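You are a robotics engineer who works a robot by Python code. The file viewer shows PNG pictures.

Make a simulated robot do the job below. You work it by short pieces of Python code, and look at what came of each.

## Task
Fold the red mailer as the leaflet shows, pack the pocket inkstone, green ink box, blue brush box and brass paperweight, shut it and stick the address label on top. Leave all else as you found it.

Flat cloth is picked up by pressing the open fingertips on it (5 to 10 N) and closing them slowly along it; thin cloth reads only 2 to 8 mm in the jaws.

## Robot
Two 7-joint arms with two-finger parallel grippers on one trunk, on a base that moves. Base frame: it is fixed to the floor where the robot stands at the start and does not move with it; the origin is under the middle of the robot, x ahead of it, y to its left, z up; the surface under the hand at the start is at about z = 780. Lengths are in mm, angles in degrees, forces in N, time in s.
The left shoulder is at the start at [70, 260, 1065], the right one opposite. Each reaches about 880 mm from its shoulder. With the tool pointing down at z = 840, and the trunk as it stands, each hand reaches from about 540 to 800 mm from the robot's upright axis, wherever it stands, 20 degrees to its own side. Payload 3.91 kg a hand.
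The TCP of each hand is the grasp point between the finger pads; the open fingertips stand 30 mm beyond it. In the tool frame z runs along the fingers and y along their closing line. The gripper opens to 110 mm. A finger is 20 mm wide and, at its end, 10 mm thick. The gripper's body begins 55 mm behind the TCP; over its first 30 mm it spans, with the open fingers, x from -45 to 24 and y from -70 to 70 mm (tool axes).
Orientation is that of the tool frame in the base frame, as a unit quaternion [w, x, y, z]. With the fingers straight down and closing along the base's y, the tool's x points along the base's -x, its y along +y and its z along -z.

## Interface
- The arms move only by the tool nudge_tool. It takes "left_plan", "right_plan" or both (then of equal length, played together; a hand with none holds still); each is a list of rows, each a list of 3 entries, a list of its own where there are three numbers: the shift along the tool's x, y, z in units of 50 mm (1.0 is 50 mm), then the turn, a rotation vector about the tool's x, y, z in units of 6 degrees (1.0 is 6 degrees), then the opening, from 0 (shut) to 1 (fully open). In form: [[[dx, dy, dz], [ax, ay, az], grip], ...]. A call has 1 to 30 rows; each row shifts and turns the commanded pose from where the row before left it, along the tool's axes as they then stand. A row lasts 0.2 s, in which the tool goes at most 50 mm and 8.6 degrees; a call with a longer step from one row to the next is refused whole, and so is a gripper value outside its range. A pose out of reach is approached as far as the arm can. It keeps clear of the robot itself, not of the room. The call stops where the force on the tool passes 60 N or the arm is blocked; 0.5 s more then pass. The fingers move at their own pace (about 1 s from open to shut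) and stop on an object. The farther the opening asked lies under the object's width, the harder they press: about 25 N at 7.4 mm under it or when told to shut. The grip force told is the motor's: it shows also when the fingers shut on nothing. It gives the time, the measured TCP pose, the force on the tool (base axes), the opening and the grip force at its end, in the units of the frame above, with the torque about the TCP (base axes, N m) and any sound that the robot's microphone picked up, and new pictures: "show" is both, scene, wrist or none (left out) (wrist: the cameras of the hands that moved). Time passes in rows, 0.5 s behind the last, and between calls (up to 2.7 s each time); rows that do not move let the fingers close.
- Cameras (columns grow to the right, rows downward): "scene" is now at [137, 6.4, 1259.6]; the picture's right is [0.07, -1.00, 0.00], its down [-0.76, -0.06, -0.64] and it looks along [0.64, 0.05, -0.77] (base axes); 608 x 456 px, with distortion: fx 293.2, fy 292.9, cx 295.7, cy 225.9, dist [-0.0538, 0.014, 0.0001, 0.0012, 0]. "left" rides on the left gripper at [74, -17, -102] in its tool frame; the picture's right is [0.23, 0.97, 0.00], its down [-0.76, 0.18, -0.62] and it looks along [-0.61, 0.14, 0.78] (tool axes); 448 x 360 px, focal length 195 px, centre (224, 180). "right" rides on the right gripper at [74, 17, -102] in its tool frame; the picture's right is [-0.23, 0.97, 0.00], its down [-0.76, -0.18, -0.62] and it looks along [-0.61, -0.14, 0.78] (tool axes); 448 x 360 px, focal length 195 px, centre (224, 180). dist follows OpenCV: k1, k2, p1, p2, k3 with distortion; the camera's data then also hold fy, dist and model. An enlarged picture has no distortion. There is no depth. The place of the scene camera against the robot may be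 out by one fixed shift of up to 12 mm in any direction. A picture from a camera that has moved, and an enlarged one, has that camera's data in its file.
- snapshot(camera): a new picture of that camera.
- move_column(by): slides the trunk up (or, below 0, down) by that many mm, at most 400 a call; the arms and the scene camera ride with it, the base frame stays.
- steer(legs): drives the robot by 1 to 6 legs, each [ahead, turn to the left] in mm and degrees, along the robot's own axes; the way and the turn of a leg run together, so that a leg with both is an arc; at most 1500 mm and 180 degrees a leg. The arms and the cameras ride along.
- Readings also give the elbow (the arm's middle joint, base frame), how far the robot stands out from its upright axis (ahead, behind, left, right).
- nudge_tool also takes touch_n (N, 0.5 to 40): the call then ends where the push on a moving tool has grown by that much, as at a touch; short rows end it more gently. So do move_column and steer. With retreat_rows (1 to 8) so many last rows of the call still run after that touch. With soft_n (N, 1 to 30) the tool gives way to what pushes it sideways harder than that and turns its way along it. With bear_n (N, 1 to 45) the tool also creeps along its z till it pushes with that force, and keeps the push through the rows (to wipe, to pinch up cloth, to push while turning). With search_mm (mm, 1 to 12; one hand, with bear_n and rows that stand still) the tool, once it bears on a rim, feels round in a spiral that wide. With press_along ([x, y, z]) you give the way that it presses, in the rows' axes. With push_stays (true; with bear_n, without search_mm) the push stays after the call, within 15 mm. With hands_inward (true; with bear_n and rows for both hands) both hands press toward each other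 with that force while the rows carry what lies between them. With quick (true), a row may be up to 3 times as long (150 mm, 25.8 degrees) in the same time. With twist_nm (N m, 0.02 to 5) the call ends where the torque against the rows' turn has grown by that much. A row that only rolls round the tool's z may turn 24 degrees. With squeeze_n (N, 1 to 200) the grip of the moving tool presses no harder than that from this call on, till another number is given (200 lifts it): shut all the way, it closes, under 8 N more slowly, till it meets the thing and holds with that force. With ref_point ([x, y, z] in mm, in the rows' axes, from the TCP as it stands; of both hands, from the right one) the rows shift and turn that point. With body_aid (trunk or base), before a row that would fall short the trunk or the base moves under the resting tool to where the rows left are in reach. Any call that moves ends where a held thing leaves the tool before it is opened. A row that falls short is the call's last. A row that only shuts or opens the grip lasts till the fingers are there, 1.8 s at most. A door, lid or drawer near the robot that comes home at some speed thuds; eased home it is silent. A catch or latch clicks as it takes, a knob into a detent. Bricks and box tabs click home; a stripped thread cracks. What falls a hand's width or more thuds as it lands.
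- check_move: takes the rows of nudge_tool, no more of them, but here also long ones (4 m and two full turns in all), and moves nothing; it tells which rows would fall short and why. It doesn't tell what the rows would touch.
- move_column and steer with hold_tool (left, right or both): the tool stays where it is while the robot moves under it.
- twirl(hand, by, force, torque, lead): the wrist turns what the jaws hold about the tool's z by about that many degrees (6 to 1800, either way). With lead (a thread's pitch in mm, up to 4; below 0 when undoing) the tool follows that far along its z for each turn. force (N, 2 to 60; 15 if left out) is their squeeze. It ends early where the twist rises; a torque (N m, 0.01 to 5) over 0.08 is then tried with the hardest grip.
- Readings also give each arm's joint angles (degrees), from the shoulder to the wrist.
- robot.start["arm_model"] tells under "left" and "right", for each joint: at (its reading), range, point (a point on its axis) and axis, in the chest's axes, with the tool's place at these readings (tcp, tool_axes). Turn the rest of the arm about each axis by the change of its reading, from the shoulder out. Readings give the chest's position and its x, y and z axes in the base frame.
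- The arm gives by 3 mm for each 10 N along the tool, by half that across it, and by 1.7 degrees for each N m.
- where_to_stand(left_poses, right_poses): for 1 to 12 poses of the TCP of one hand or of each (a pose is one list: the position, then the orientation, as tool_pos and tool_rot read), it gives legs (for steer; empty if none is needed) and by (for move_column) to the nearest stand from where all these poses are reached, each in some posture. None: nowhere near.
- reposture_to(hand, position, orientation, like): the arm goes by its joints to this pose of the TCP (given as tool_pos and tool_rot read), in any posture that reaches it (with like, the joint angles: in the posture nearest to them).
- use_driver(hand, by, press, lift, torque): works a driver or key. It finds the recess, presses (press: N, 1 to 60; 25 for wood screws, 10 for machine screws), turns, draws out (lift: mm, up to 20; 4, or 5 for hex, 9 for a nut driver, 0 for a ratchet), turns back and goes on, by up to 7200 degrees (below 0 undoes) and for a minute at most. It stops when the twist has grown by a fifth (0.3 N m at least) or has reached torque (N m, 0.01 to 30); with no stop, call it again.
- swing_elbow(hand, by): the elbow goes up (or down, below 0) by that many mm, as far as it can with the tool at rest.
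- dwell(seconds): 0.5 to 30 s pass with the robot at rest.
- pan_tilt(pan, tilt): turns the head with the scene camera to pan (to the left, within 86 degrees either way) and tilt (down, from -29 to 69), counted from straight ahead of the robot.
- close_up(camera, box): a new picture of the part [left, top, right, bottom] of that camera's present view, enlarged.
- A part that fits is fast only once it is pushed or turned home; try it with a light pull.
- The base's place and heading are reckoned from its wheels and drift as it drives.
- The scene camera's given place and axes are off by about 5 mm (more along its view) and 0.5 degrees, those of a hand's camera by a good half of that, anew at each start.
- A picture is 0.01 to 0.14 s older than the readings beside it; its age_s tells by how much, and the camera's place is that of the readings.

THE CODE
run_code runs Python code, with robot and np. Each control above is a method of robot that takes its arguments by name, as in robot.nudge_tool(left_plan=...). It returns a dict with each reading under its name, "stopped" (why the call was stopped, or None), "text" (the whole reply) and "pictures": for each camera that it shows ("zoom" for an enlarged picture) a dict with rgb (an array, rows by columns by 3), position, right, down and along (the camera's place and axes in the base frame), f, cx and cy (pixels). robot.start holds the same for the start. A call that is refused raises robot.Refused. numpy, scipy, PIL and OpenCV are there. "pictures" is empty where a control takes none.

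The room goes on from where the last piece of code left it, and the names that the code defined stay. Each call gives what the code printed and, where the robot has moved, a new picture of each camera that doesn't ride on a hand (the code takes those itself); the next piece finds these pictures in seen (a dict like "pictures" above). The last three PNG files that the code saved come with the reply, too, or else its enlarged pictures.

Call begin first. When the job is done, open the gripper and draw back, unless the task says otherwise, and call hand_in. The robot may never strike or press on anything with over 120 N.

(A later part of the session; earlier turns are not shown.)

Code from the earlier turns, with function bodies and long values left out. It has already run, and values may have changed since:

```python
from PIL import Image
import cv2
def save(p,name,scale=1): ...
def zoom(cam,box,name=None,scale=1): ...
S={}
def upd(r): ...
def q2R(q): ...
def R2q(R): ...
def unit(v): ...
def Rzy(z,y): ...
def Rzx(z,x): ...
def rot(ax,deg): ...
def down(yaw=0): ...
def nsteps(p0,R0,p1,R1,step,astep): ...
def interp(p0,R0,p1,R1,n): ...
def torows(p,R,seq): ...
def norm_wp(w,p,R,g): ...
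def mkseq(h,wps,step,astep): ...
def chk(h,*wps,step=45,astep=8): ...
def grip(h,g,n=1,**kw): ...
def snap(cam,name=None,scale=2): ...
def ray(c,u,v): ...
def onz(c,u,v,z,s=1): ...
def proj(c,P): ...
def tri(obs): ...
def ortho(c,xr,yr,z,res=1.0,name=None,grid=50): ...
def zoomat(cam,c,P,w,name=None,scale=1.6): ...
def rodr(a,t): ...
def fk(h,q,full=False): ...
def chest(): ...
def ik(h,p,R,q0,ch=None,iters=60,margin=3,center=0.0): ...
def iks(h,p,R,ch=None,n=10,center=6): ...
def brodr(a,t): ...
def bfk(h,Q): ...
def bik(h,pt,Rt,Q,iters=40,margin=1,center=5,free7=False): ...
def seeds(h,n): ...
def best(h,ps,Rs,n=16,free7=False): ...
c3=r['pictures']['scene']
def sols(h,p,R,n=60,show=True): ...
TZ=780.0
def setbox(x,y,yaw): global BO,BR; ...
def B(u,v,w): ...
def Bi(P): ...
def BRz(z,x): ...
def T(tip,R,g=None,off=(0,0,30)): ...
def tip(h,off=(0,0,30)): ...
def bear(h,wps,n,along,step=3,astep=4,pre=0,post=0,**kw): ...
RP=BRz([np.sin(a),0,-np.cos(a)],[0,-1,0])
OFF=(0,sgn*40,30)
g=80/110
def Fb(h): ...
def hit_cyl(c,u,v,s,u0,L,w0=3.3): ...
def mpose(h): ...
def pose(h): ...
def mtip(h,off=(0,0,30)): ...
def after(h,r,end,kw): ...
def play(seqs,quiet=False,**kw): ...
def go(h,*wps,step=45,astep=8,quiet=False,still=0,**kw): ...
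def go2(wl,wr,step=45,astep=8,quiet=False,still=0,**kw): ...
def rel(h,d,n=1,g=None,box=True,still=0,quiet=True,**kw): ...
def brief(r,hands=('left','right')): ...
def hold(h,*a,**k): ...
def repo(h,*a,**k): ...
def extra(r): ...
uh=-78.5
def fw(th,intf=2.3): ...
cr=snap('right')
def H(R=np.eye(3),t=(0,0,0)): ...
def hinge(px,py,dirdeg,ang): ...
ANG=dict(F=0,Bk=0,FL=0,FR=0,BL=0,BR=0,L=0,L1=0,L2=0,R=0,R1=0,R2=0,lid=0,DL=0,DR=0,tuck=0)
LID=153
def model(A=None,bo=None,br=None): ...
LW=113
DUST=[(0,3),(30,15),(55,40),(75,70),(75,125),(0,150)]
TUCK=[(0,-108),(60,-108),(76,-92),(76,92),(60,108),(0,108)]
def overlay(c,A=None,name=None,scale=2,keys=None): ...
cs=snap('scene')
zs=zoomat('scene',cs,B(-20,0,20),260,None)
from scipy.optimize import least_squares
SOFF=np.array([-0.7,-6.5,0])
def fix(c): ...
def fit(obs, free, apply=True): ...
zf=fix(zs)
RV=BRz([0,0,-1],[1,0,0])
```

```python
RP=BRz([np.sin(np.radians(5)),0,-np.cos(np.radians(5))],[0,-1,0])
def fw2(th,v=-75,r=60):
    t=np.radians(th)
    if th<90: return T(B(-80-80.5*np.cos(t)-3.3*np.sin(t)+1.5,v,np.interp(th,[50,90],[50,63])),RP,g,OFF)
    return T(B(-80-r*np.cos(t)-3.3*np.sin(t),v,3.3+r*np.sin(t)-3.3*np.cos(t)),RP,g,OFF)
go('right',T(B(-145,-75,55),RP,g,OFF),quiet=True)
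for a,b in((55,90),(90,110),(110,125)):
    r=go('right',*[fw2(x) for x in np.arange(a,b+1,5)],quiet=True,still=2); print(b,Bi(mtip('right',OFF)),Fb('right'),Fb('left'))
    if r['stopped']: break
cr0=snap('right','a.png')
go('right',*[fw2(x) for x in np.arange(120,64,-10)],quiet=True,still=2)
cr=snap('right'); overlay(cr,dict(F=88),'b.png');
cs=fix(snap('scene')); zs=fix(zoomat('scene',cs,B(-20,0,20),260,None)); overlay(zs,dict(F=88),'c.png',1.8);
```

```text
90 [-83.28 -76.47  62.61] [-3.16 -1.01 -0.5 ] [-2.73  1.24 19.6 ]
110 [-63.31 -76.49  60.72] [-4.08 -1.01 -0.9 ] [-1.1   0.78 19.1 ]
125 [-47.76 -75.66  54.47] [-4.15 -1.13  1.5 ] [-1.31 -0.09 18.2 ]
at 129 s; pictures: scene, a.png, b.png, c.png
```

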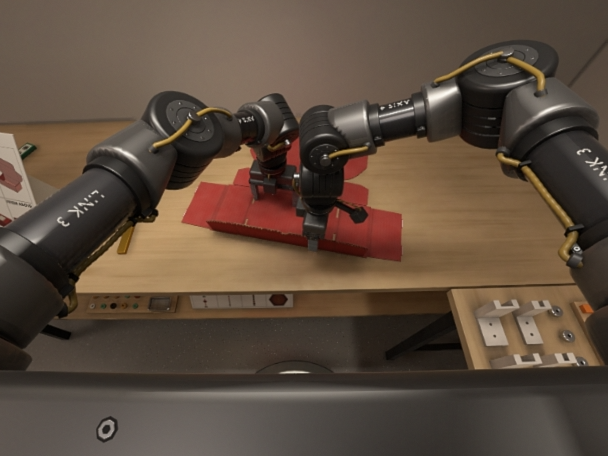

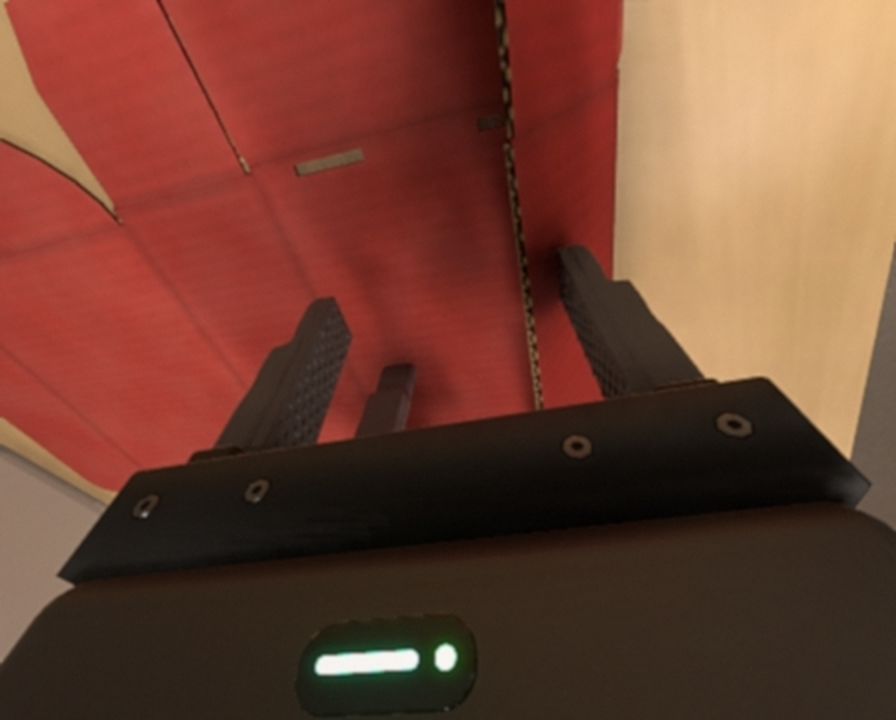

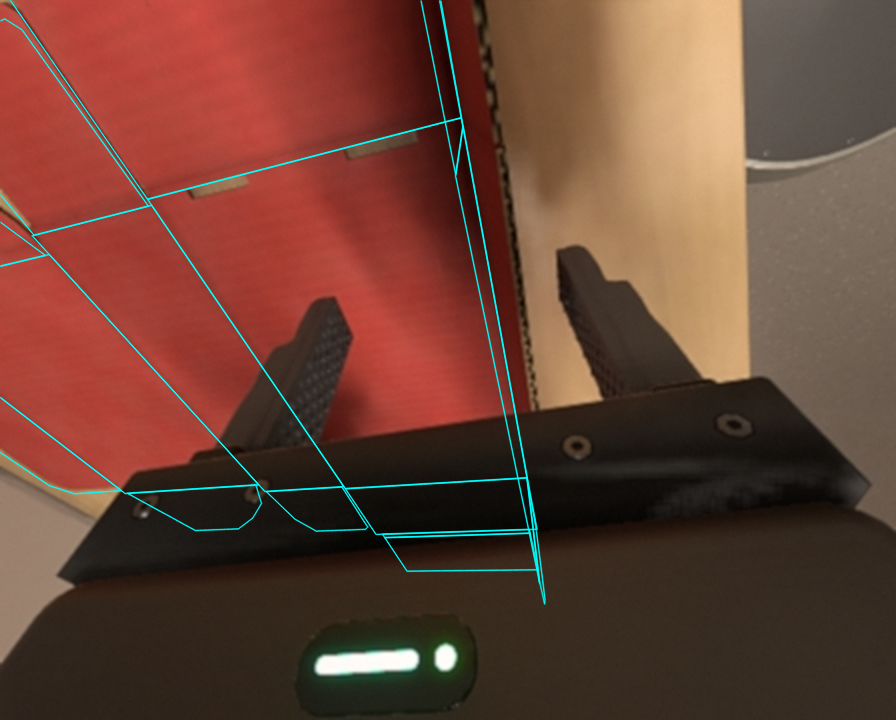

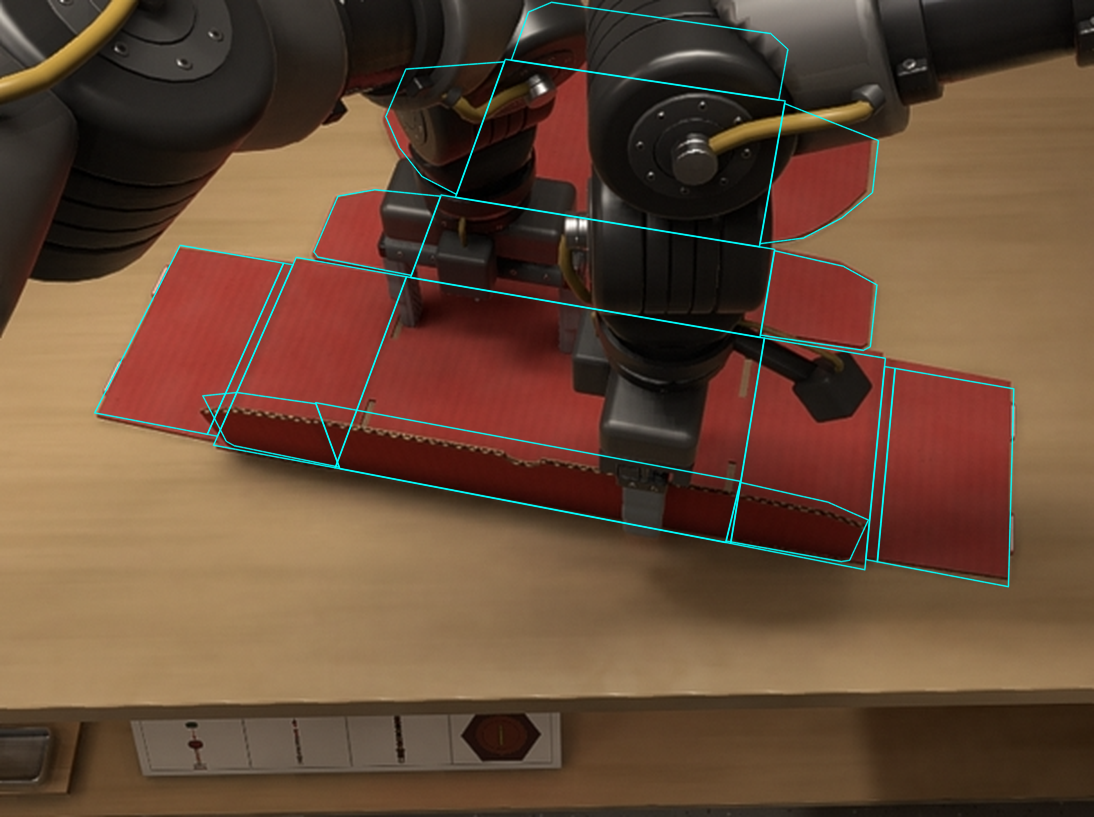

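```python
ANG['F']=77
fit([(zs,95,415,1.8,'L2',2),(zs,181,246,1.8,'L2',1),(zs,1007,579,1.8,'R2',1),(zs,1011,381,1.8,'R2',2),(zs,201,411,1.8,'FL',3),(zs,866,521,1.8,'FR',3)],['x','y','yaw','F'])
def edgefit(c,pix,s,key,L,free_line='y'):
    # angle of panel key so that its far edge (local x=L) passes through the pixel's ray
    def res(x):
        W,M=model({key:x[0]}); out=[]
        for u,v in pix:
            a=(M[key]@[L,0,0,1])[:3]; dd=M[key][:3,1]; d=ray(c,(u+.5)/s-.5,(v+.5)/s-.5); n=unit(np.cross(d,dd)); out.append((a-c['position'])@n)
        return out
    return least_squares(res,[ANG[key]]).x[0]
print(edgefit(cr,[(472,0),(530,400)],2,'F',80.3))
ANG['F']=125;print(edgefit(cr0,[(494,0),(534,400)],2,'F',80.3));ANG['F']=77
RP=BRz([np.sin(np.radians(5)),0,-np.cos(np.radians(5))],[0,-1,0])
for a,b in((75,120),(120,135),(135,142)):
    r=go('right',*[fw2(x) for x in np.linspace(a,b,int((b-a)/5)+1)],quiet=True,still=2); print(b,Bi(mtip('right',OFF)),Fb('right'),Fb('left'))
    if r['stopped']: break
cr0=snap('right','a.png')
go('right',*[fw2(x) for x in np.arange(135,64,-10)],quiet=True,still=2)
cr=snap('right'); overlay(cr,dict(F=88),'b.png');
cs=fix(snap('scene')); zs=fix(zoomat('scene',cs,B(-20,0,20),260,None)); overlay(zs,dict(F=88),'c.png',1.8);
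```

```text
{'x': 566.5, 'y': -236.5, 'yaw': -11.8, 'F': 81.0} res [0.5 2.3 1.6 0.6 2.5 2.7]
77.9238207270527
119.795059625797
120 [-52.9  -74.81  57.13] [-3.35 -2.54  1.3 ] [-1.93  0.92 19.3 ]
135 [-41.32 -73.62  50.2 ] [-2.72 -0.16  3.  ] [-1.   0.4 18.4]
142 [-37.28 -75.61  46.26] [-4.57 -0.14  6.9 ] [ 0.86  0.28 20.  ]
at 136 s; pictures: scene, a.png, b.png, c.png
```

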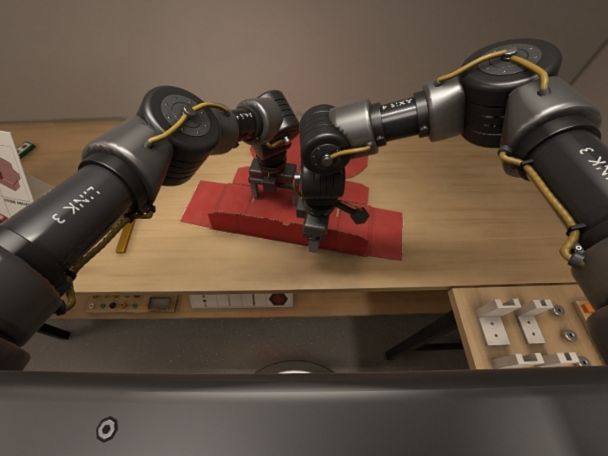

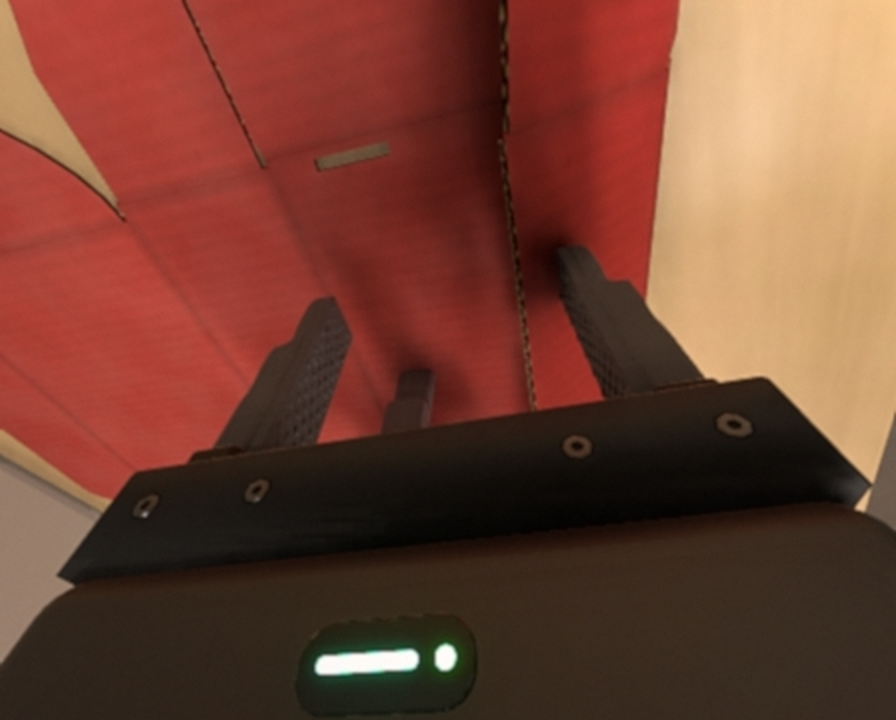

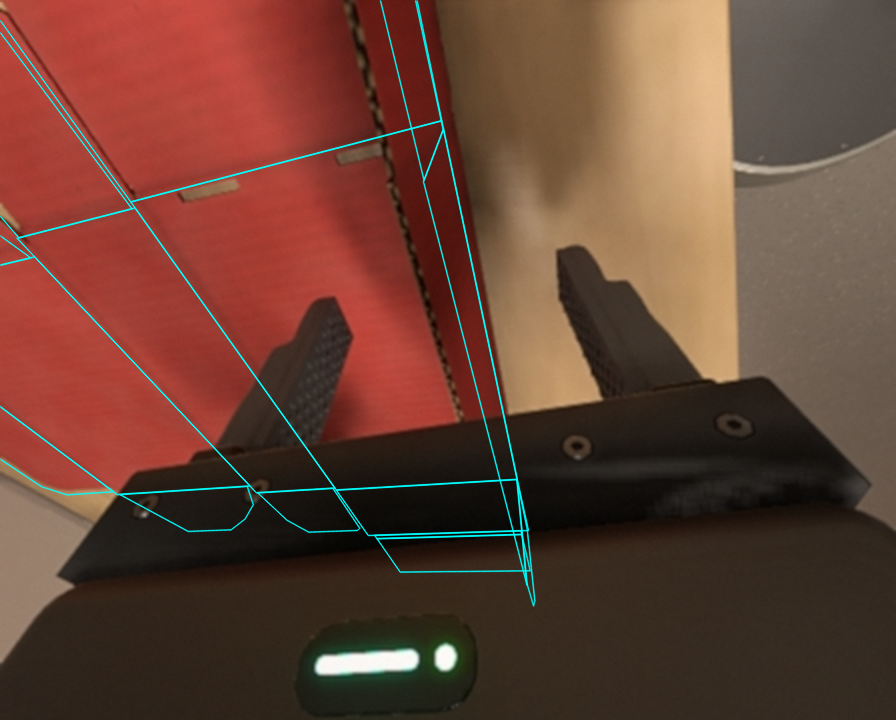

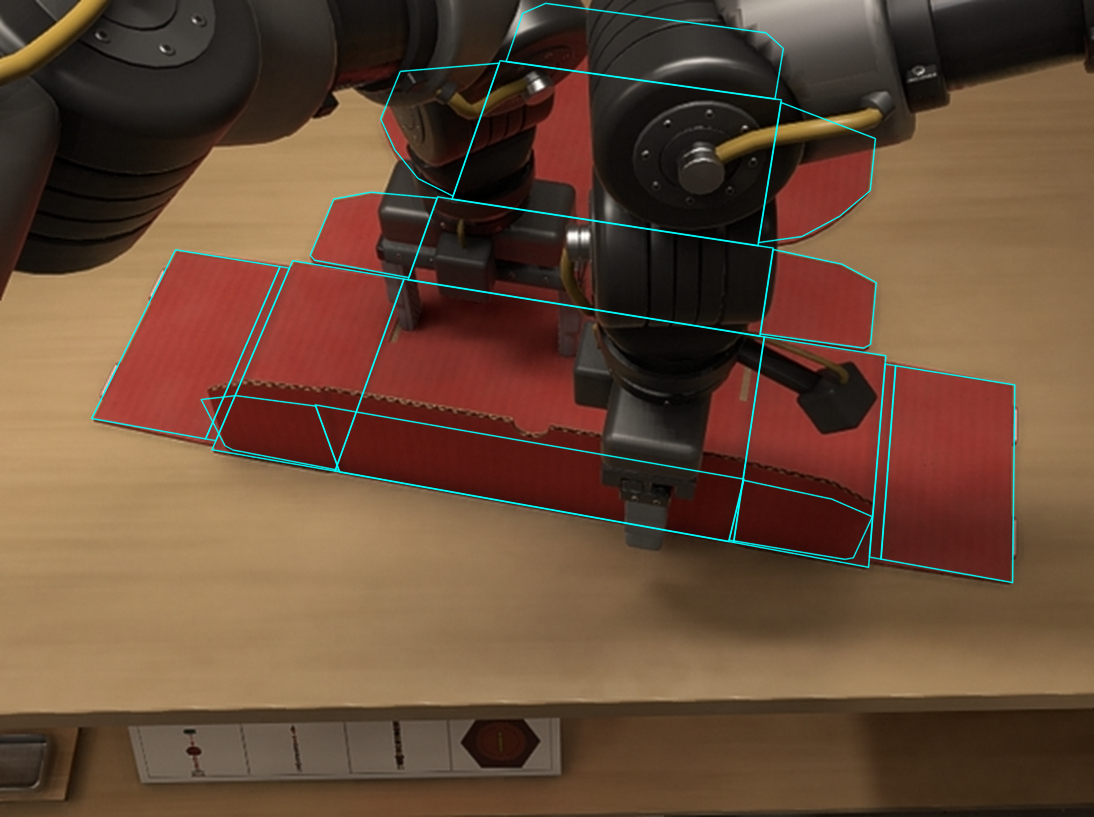

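```python
ANG['F']=95; ANG['F']=edgefit(cr,[(357,0),(464,415)],2,'F',80.3); print(ANG['F'])
ANG['F'],a=135,ANG['F'];print(edgefit(cr0,[(498,0),(528,400)],2,'F',80.3));ANG['F']=a
rel('right',[0,0,90],n=3)
RW=Rzx([0,0.2,-1],[1,0,0])
go('right',T([480,-560,1000],RW))
def yaw(): return np.degrees(np.arctan2(BR[1,0],BR[0,0]))
def carry(h,path,step=10,astep=4):
    # waypoints for hand h that take the box frame along path [(x,y,yaw),..]
    p,R=pose(h); pl=Bi(p); Rl=BR.T@R; prev=np.array([BO[0],BO[1],yaw()]); w=[]
    for t in path:
        t=np.array(t,float); n=int(max(1,np.ceil(np.linalg.norm((t-prev)[:2])/step),np.ceil(abs(t[2]-prev[2])/astep)))
        for i in range(1,n+1):
            s=prev+(t-prev)*i/n; Rz=rot([0,0,1],s[2]); w.append((np.array([s[0],s[1],TZ])+Rz@pl,Rz@Rl))
        prev=t
    return w
w=carry('left',[(545,-220,-45),(526,-156,-90)])
print(len(w)); chk('left',*w)
```

```text
92.02619122227534
134.48059486259487
t=140 right tipB=[ -18.1 -333.3  219.8] zB=[-0.04  0.19 -0.98] FB=[-0.1 -0.3 -0.7] gap=80.2 gf=0 J=[ 113   51 -120  111  -64   16  -30]
21
every row is in reach
at 140 s; pictures: scene
```

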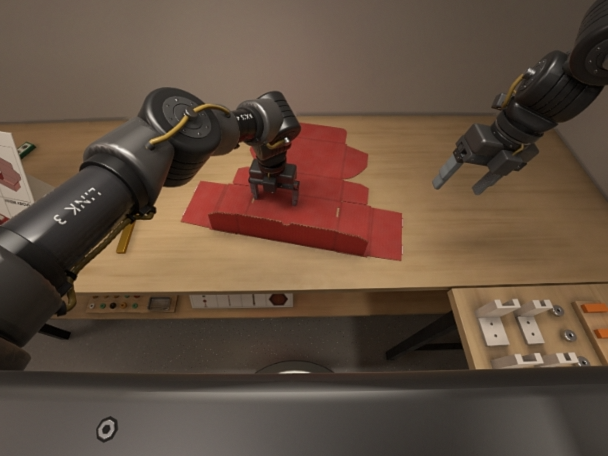

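```python
r=go('left',*w[:9],bear_n=12,step=20,astep=5)
cs=fix(snap('scene')); 
print(S['left_moment'])
```

```text
t=142 left tipB=[40.4 35.9  3.5] zB=[-0.  0. -1.] FB=[ 1.5  0.7 12. ] gap=99.8 gf=0 J=[  83  -15 -140   41  -49   29  -65]
[0.0, -0.05, 0.19]
at 142 s; pictures: scene
```

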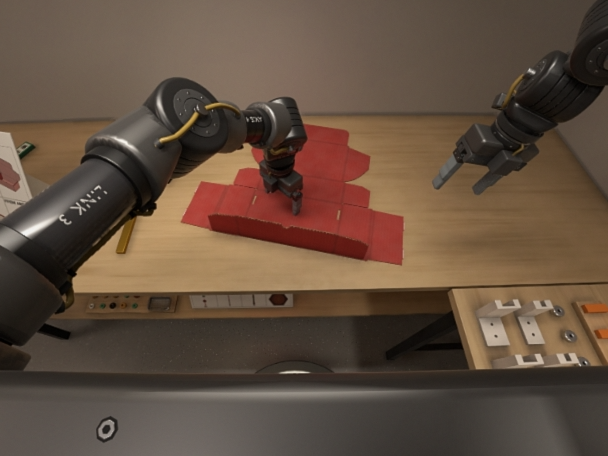

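```python
rel('left',[0,0,110],n=4)
RPin=BRz([0,0,-1],[0,1,0])
go('left',T(B(-82,60,130),RPin,40/110),still=2)
cl=snap('left'); overlay(cl,None,'a.png')
cs=fix(snap('scene')); zs=fix(zoomat('scene',cs,B(40,0,20),280,None)); overlay(zs,None,'b.png',1.8);
```

```text
t=148 left tipB=[-81.2  60.6 127.5] zB=[-0.  0. -1.] FB=[-0.2  0.4 -0.7] gap=39.5 gf=0 J=[  95    9 -111   96  -70    3   75]
at 148 s; pictures: scene, a.png, b.png
```

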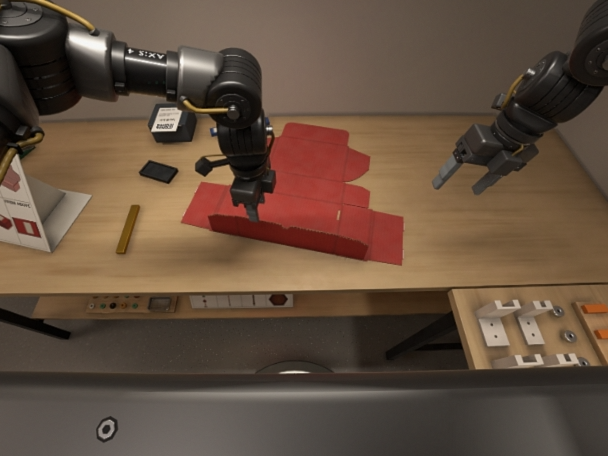

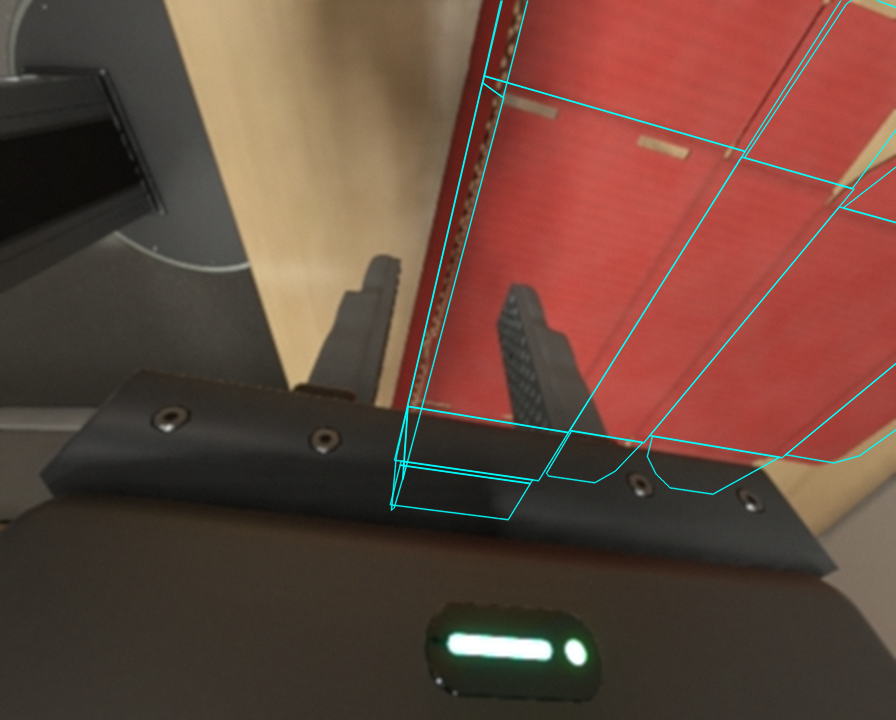

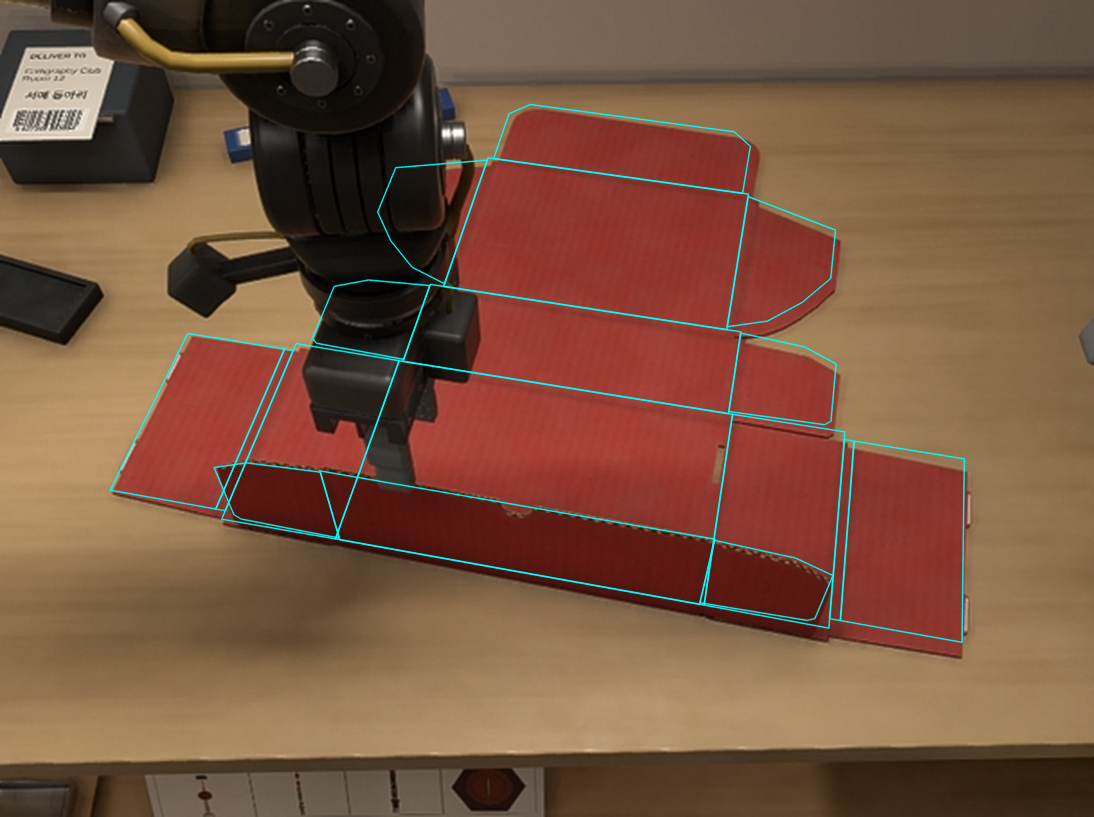

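```python
ANG['F']=95
fit([(zs,111,492,1.8,'L2',2),(zs,188,336,1.8,'L2',1),(zs,962,654,1.8,'R2',1),(zs,966,472,1.8,'R2',2),(zs,215,468,1.8,'FL',3),(zs,830,579,1.8,'FR',3)],['x','y','yaw','F'])
RPin=BRz([0,0,-1],[0,1,0])
go('left',T(B(-80,45,110),RPin,30/110),T(B(-80,45,30),RPin),step=25,still=1,quiet=True)
grip('left',0)
w=carry('left',[(545,-220,-45),(526,-156,-90)],step=12,astep=4)
go('left',*w,step=20,astep=5,still=2)
setbox(526,-156,-90)
cs=fix(snap('scene')); zs=fix(zoomat('scene',cs,B(100,0,20),340,None)); overlay(zs,None,'b.png',1.8);
```

```text
{'x': 560.5, 'y': -236.4, 'yaw': -12.5, 'F': 96.2} res [1.6 0.4 0.8 1.6 1.2 1.7]
t=150 left tipB=[-80.5  44.8  28.4] zB=[-0.    0.01 -1.  ] FB=[-0.7 -0.4  1. ] gap=2.8 gf=25 J=[  84    5 -116   86  -63   -4   69]
t=155 left tipB=[-25.7 160.2  26.5] zB=[ 0.  0. -1.] FB=[-0.1 -0.  -0.1] gap=2.8 gf=25 J=[  90   12 -128   78  -52    8  -21]
at 155 s; pictures: scene, b.png
```

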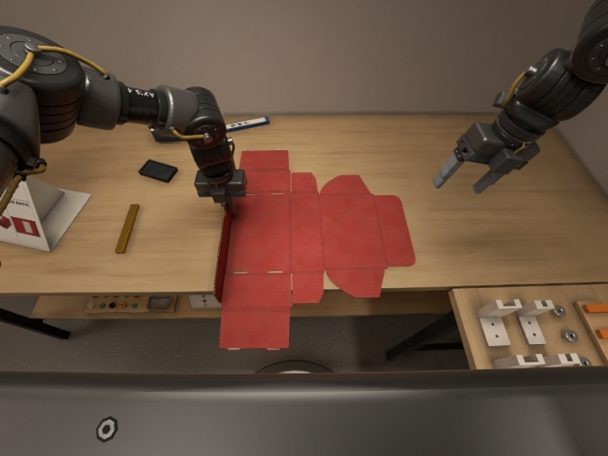

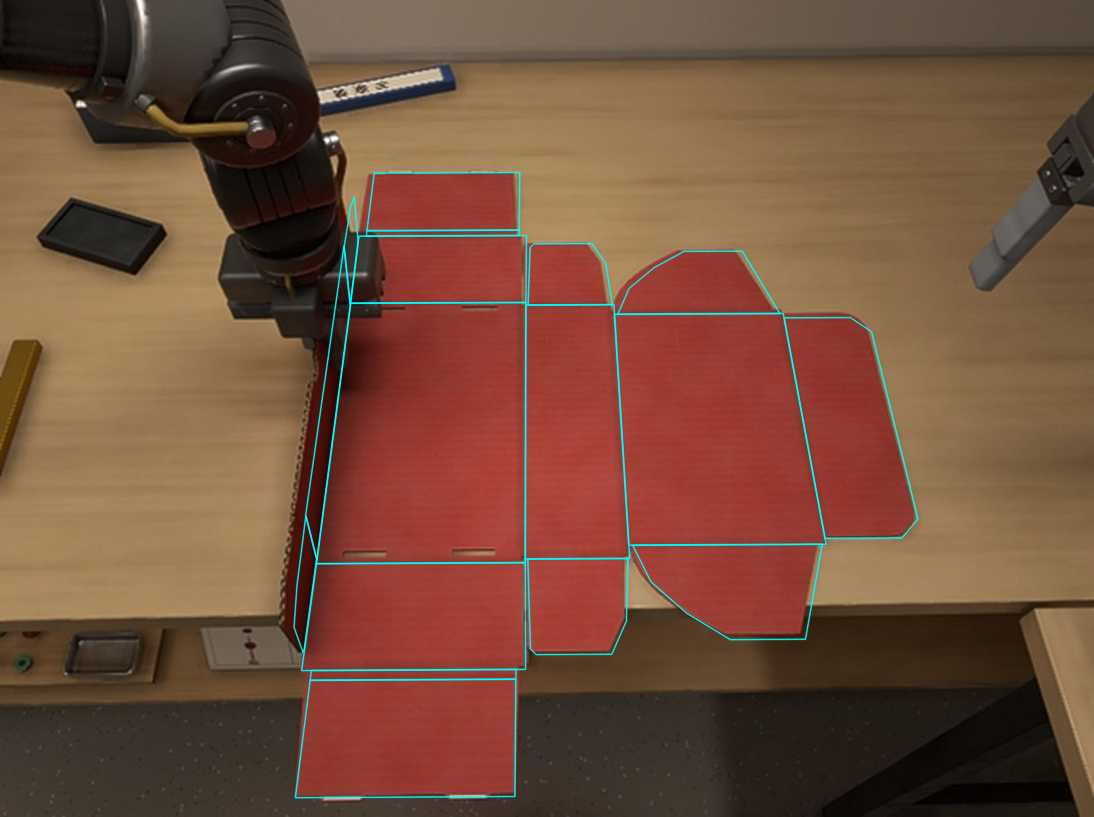

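```python
ANG['F']=90
fit([(zs,295,796,1.8,'R2',1),(zs,513,794,1.8,'R2',2),(zs,370,174,1.8,'L2',2),(zs,516,173,1.8,'L2',1)],['x','y','yaw'])
for p in [(631,546),(650,585),(690,615),(733,638),(802,638),(817,546),(824,543),(902,537),(916,515),(870,333),(848,314),(780,313),(738,251),(682,251),(613,312)]: print(p,Bi(onz(zs,*p,783.3,1.8)))
grip('left',30/110)
rel('left',[0,0,80],n=3)
RH=BRz([0,0,-1],[-1,0,0])
go('left',T(B(-15,0,110),RH,100/110),T(B(-15,0,7),RH),quiet=True,still=1)
hold('left',22)
def Rlean(a,xv=1): 
    a=np.radians(a); return BRz([-np.sin(a),0,-np.cos(a)],[0,xv,0])
RP=Rlean(5); print(BR.T@RP); g=80/110
sg=np.sign((BR.T@RP)[0,1]); OFF=(0,sg*40,30)
go('right',T(B(400,0,60),RP,g,OFF),T(B(400,0,8),RP,g,OFF),quiet=True,still=1)
go('right',T(B(400,0,-3),RP,g,OFF),step=1.5,touch_n=3); print(Bi(mtip('right',OFF)))
cr=snap('right'); overlay(cr,None,'a.png');
```

```text
{'x': 526.2, 'y': -153.9, 'yaw': -89.7} res [1.2 0.9 1.2 1.3]
(631, 546) [ 163.7  -115.07    3.3 ]
(650, 585) [ 176.01 -147.03    3.3 ]
(690, 615) [ 203.94 -170.79    3.3 ]
(733, 638) [ 233.71 -188.53    3.3 ]
(802, 638) [ 284.24 -189.07    3.3 ]
(817, 546) [ 307.74 -116.62    3.3 ]
(824, 543) [ 313.6  -114.17    3.3 ]
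(902, 537) [ 375.23 -109.77    3.3 ]
(916, 515) [390.46 -91.08   3.3 ]
(870, 333) [390.42  87.85   3.3 ]
(848, 314) [374.84 109.44   3.3 ]
(780, 313) [313.43 111.25   3.3 ]
(738, 251) [284.76 185.91   3.3 ]
(682, 251) [231.59 186.48   3.3 ]
(613, 312) [162.13 114.02   3.3 ]
t=155 left tipB=[-79.1  44.5  26.3] zB=[ 0.  0. -1.] FB=[0.8 0.8 0.1] gap=29.8 gf=0 J=[  90   12 -128   77  -52    8  -22]
t=162 left tipB=[-13.3  -0.1   2. ] zB=[ 0.  0. -1.] FB=[-3.2 -2.5 23.4] gap=99.9 gf=0 J=[  80    8 -115   77  -62   -4   70]
[[ 0.    1.   -0.09]
 [ 1.   -0.    0.  ]
 [ 0.   -0.09 -1.  ]]
t=165 right tipB=[359.   -0.2   4.8] zB=[-0.09  0.   -1.  ] FB=[-0.7  0.3  0.2] gap=80.1 gf=0 J=[  86   32 -124   87  -49    1  -35]
   stopped in row 7 (right hand): the force on the tool changed by as much as was asked; the commanded pose now lies on the row's line, as far along as the tool got
[398.81  -0.2    1.3 ]
at 165 s; pictures: scene, a.png
```

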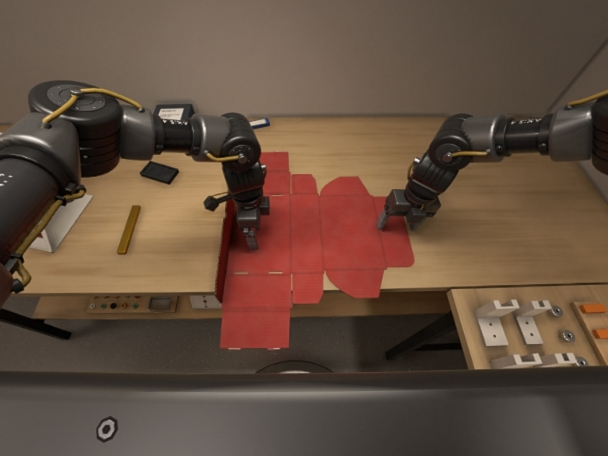

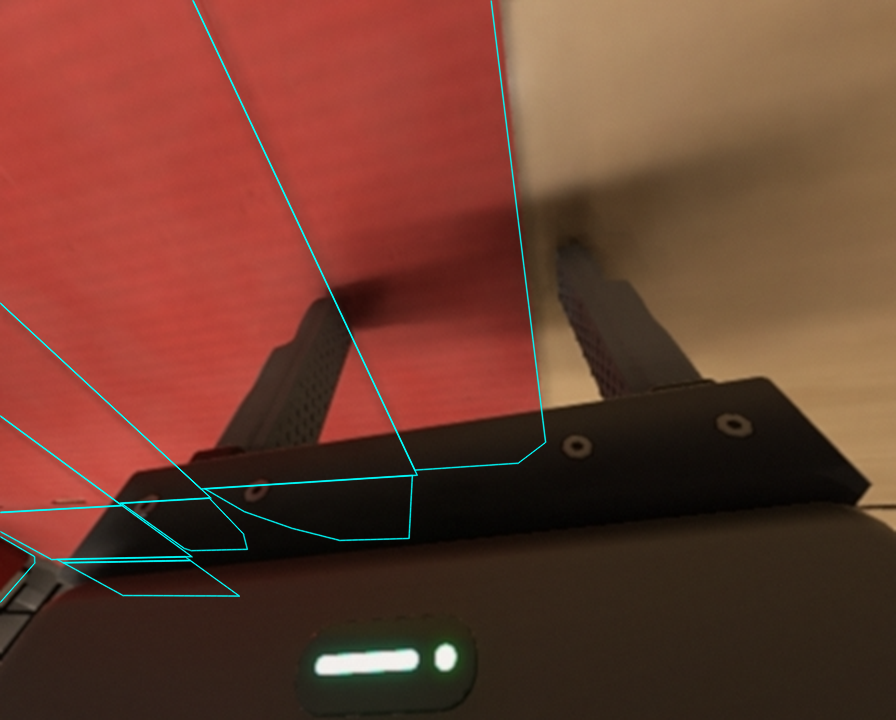

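```python
rel('right',[-13,0,-0.3],n=9,touch_n=2.5); e0=Bi(mtip('right',OFF)); print(e0)
for i in range(5):
    rel('right',[-0.8,0,0],still=2); print(Bi(mtip('right',OFF)),Fb('right'))
    if Fb('right')[0]>3.6: break
p0,R0=pose('right'); L=310
ths=np.cumsum([0.3,0.6,1,1.5,2,2.5]+[3]*16); print(ths[-1])
seq=[(p0+BR@np.array([-(L-np.interp(t,[0,25],[0,2.5]))*(1-np.cos(np.radians(t)))-np.interp(t,[0,25],[0,2.5])*1.0+0,0,(L-np.interp(t,[0,25],[0,2.5]))*np.sin(np.radians(t))]),R0,g) for t in ths]
seq=[(p0+BR@np.array([(L-np.interp(t,[0,25],[0,2.5]))*np.cos(np.radians(t))-L,0,(L-np.interp(t,[0,25],[0,2.5]))*np.sin(np.radians(t))]),R0,g) for t in ths]
print(robot.check_move(right_plan=torows(p0,R0,seq))['text'])
r=play({'right':seq},bear_n=4,press_along=[float(a) for a in R0.T@BR@np.array([-1.,0,0])])
cr=snap('right','a.png')
```

```text
t=168 right tipB=[348.7   0.3   5.1] zB=[-0.09  0.   -1.  ] FB=[ 1.1 -1.3  0.1] gap=80.5 gf=0 J=[  85   31 -124   87  -50    0  -34]
   stopped in row 9 (right hand): the force on the tool changed by as much as was asked; the commanded pose now lies on the row's line, as far along as the tool got
[388.51   0.35   1.6 ]
[388.37   0.25   1.67] [ 2.4   0.49 -0.6 ]
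[388.28   0.49   1.57] [ 2.5  -0.41  0.  ]
[389.04   0.95   0.35] [ 4.5  -0.02 -0.3 ]
55.9
every row is in reach
t=175 right tipB=[190.4   1.  259. ] zB=[-0.09 -0.   -1.  ] FB=[-0.1 -0.4 -0.8] gap=80.4 gf=0 J=[ 109   17 -107   97  -72   18  -10]
at 175 s; pictures: scene, a.png
```

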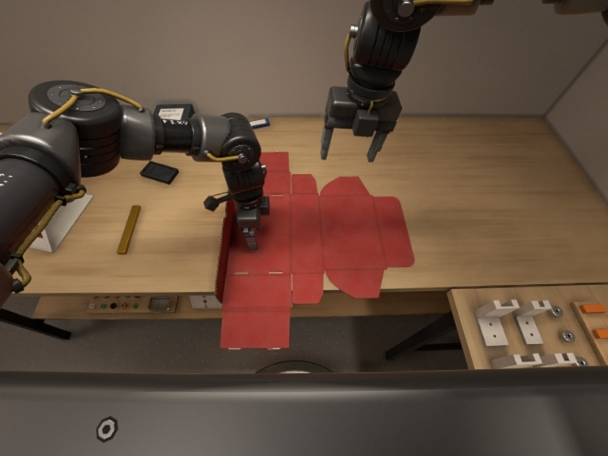

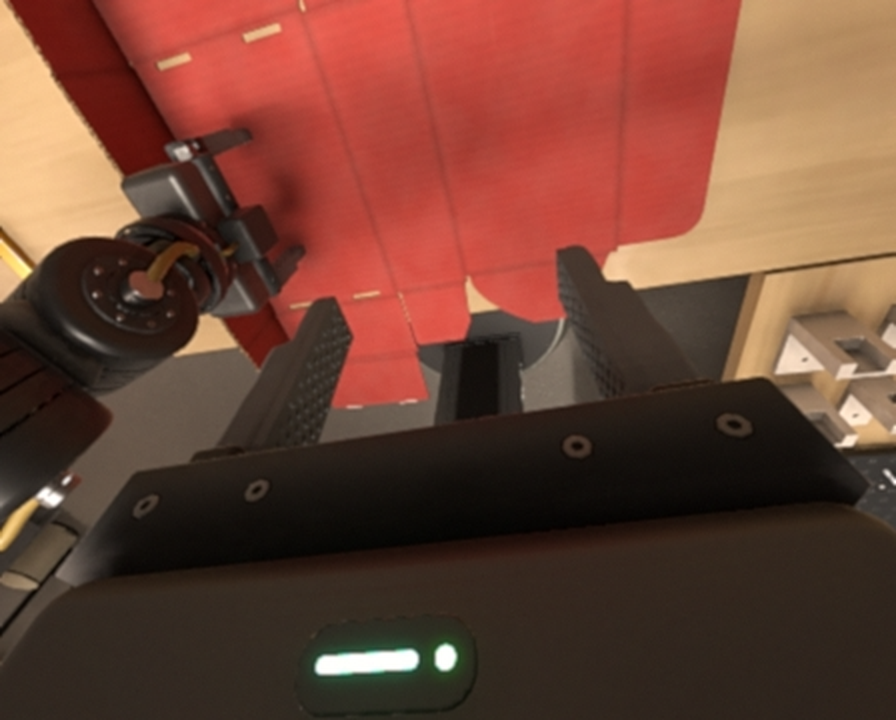

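```python
RP=Rlean(2.5)
go('right',T(B(396,0,60),RP,g,OFF),T(B(396,0,6),RP,g,OFF),quiet=True,still=1)
go('right',T(B(396,0,-3),RP,g,OFF),step=1.5,touch_n=3,quiet=True); print(Bi(mtip('right',OFF)))
rel('right',[-10,0,-0.5],n=8,touch_n=3); e0=Bi(mtip('right',OFF)); print(e0)
for i in range(7):
    rel('right',[-0.8,0,-0.1],still=2); print(Bi(mtip('right',OFF)),Fb('right'))
    if Fb('right')[0]>5: break
th=0
for dt in (1,2,3,4,5,5):
    t1,t2=np.radians(th),np.radians(th+dt); th+=dt
    F=Fb('right'); ax=F[0]*np.cos(t1)+F[2]*np.sin(t1); dr=-np.clip((5-ax)*0.4,-1,1.5)-0.06*dt
    d=(L*(np.cos(t2)-np.cos(t1))+dr*np.cos(t2),0,L*(np.sin(t2)-np.sin(t1))+dr*np.sin(t2))
    rel('right',d,n=3,still=0); F=Fb('right'); print(th,Bi(mtip('right',OFF)),F)
    if np.linalg.norm(F)<1.3: break
cr=snap('right','a.png')
```

```text
t=178 right tipB=[356.7   0.1   1.5] zB=[-0.05  0.   -1.  ] FB=[ 0.1 -0.2  0. ] gap=80.4 gf=0 J=[  82   30 -120   84  -54   -2  -36]
   stopped in row 6 (right hand): the force on the tool changed by as much as was asked; the commanded pose now lies on the row's line, as far along as the tool got
[396.61   0.07  -0.38]
t=180 right tipB=[350.1   1.3   2.7] zB=[-0.05  0.   -1.  ] FB=[-0.5  0.4 -0.2] gap=80.4 gf=0 J=[  82   30 -120   84  -54   -2  -35]
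   stopped in row 7 (right hand): the force on the tool changed by as much as was asked; the commanded pose now lies on the row's line, as far along as the tool got
[390.02   1.21   0.82]
[388.92   0.21  -0.08] [0.  0.6 2.8]
[388.7   -0.33   0.05] [2.5  0.49 0.  ]
[388.6   -0.21  -0.05] [2.21 1.09 1.9 ]
[388.39  -0.27   0.58] [4.31 1.18 1.9 ]
[388.39  -0.27   0.58] [5.2  0.07 2.7 ]
1 [388.17   0.74   4.92] [7.51 2.26 0.  ]
3 [386.91   0.52  15.45] [ 6.51  1.17 -0.3 ]
6 [386.27   0.79  30.73] [ 4.51  2.28 -0.2 ]
10 [384.7   -0.77  51.05] [4.51 1.78 0.1 ]
15 [375.71  -1.16  78.92] [0.9 0.1 0. ]
at 189 s; pictures: scene, a.png
```

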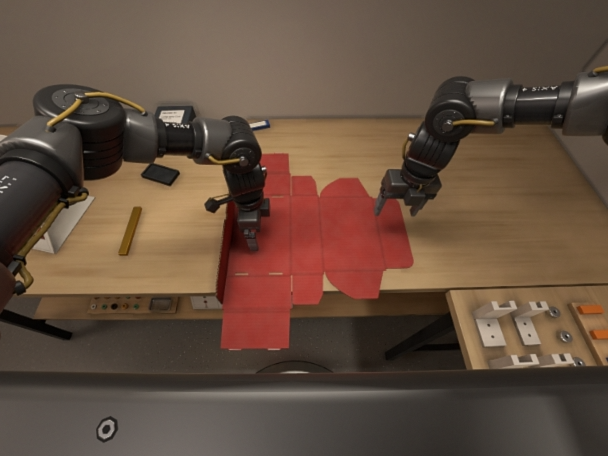

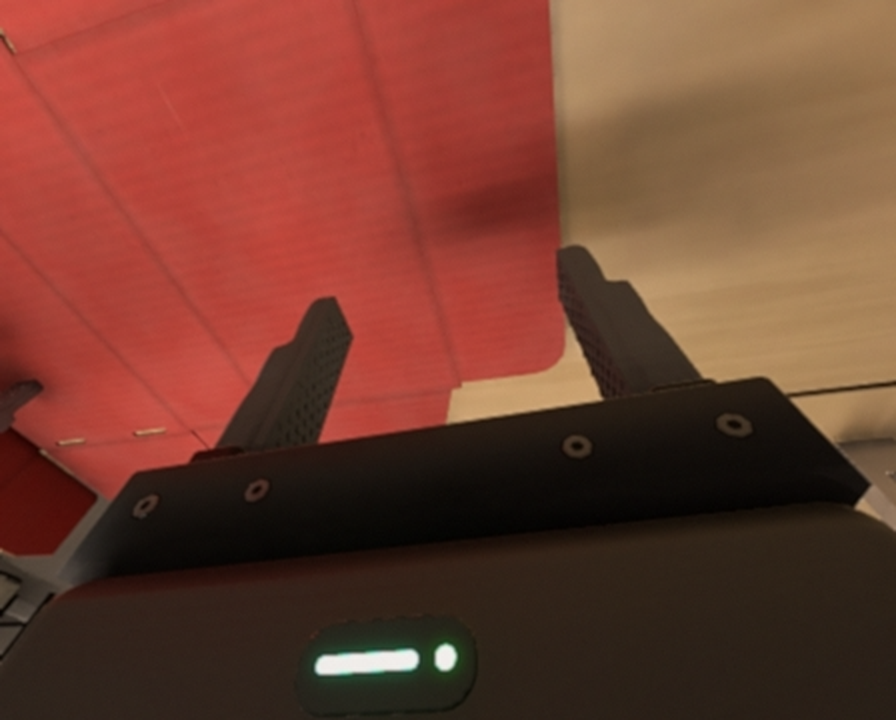

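```python
rel('right',[30,0,80],n=3)
def pinchF(v=45):
    RPin=BRz([0,0,-1],[0,1,0])
    go('left',T(B(-79,v,110),RPin,36/110),quiet=True,still=2); go('left',T(B(-79,v,30),RPin),step=25,still=1,quiet=True)
    grip('left',0)
def unpinch(h='left',up=85):
    grip(h,30/110); rel(h,[0,0,up],n=3)
rel('left',[0,0,108],n=4)
pinchF()
w=carry('left',[(520,-130,-110)],step=8,astep=3)
go('left',*w,step=20,astep=5,still=2,quiet=True); setbox(520,-130,-110); ANG['F']=95
unpinch()
RH=BRz([0,0,-1],[-1,0,0])
go('left',T(B(-15,0,110),RH,100/110),T(B(-15,0,7),RH),quiet=True,still=1)
hold('left',22)
def view(A=None,name='a.png',P=None,w=300,keys=None):
    global cs,zs
    cs=fix(snap('scene')); zs=fix(zoomat('scene',cs,B(40,0,40) if P is None else P,w,None)); overlay(zs,A,name,1.8,keys); return zs
DUST=[(0,2.5),(32,15.5),(56,43),(73.5,72),(73.5,124),(0,148)]; LW=114; TUCK=[(0,-110),(61,-110),(77,-90),(77,90),(61,110),(0,110)]
view(P=B(120,0,0),w=340);
print(S['chest position'])
```

```text
t=197 left tipB=[-77.9  44.8  26.1] zB=[-0.  0. -1.] FB=[-0.2  0.5  0.5] gap=2.6 gf=25 J=[  89   12 -128   76  -52    8  -22]
t=199 left tipB=[-77.8  44.8  25.8] zB=[ 0. -0. -1.] FB=[-0.  -0.2 -0.5] gap=29.9 gf=0 J=[  89   10 -129   71  -52   11  -44]
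t=205 left tipB=[-14.    0.    2.1] zB=[-0. -0. -1.] FB=[-1.2 -1.2 21.6] gap=99.4 gf=0 J=[  80   12 -115   80  -62   -5   49]
[-3.1, -237.0, 1266.2]
at 205 s; pictures: scene, a.png
```

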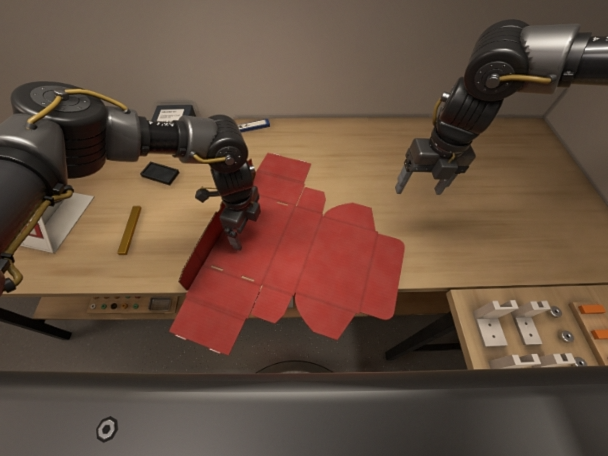

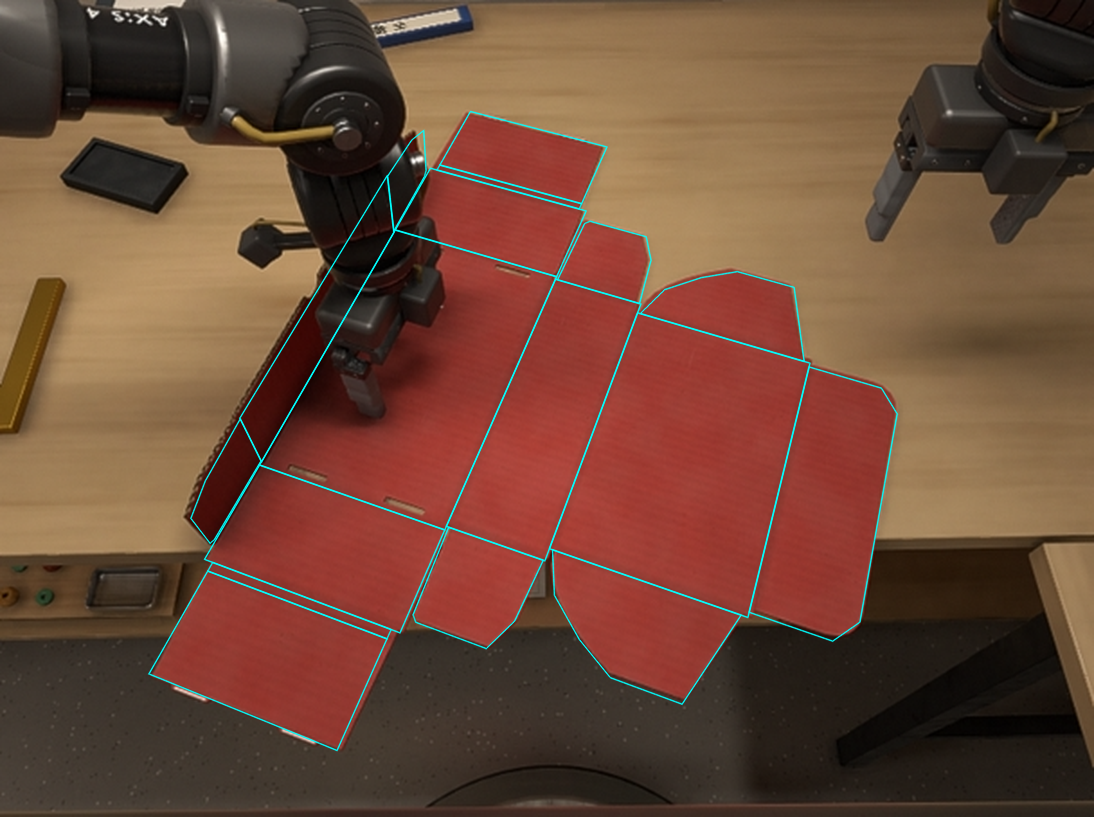

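```python
R45=Rlean(45); print(BR.T@R45)
sg=np.sign((BR.T@R45)[2,1]); OC=(0,sg*10,30)
def pol(r,th,v,lean,g=0):
    t=np.radians(th); return T(B(80+r*np.cos(t)+3.3*np.sin(t),v,3.3+r*np.sin(t)-3.3*np.cos(t)),Rlean(lean),g,OC)
w=[T(B(405,-70,60),R45,0,OC),T(B(400,-70,-25),R45,0,OC),T(B(372,-70,-25),R45,0,OC)]
path=[pol(291,t,np.interp(t,[10,50],[-70,-10]),np.interp(t,[10,60],[45,60])) for t in range(-2,61,4)]
path2=[pol(np.interp(t,[60,70,80,88],[291,250,180,130]),t,-10,np.interp(t,[60,75],[60,70])) for t in range(62,89,2)]
chk('right',*w,*path[::3],*path2[::3],step=150,astep=25)
```

```text
[[ 0.    0.71 -0.71]
 [ 1.    0.   -0.  ]
 [ 0.   -0.71 -0.71]]
every row is in reach
at 205 s; pictures: scene
```

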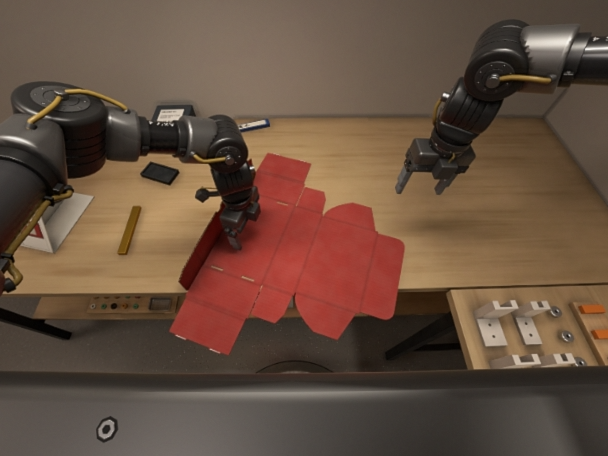

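```python
print(onz(cs,447,290,780))
R35=Rlean(35)
go('right',T(B(402,-70,50),R35,0,OC),quiet=True,still=3)
go('right',T(B(398,-70,-22),R35,0,OC),step=12,touch_n=6)
go('right',T(B(376,-70,-22),R35,0,OC),step=6,quiet=True)
go('right',T(B(374,-70,0),Rlean(38),0,OC),T(B(371,-70,25),Rlean(42),0,OC),*[pol(291,t,np.interp(t,[10,50],[-70,-10]),np.interp(t,[10,60],[45,60])) for t in (10,14,18)],step=12,still=2)
cr=snap('right','a.png')
```

```text
[ 359.91 -609.21  780.  ]
t=211 right tipB=[405.8 -68.6 -27.2] zB=[-0.57  0.   -0.82] FB=[-0.6 -0.5 -0.1] gap=0.0 gf=19 J=[  52   64 -114  118   -9  -17  -46]
t=214 right tipB=[364.2 -57.5  82.6] zB=[-0.74 -0.   -0.68] FB=[ 1.1 -1.5  0.3] gap=0.0 gf=19 J=[  59   70 -109  129  -10  -11  -41]
at 214 s; pictures: scene, a.png
```

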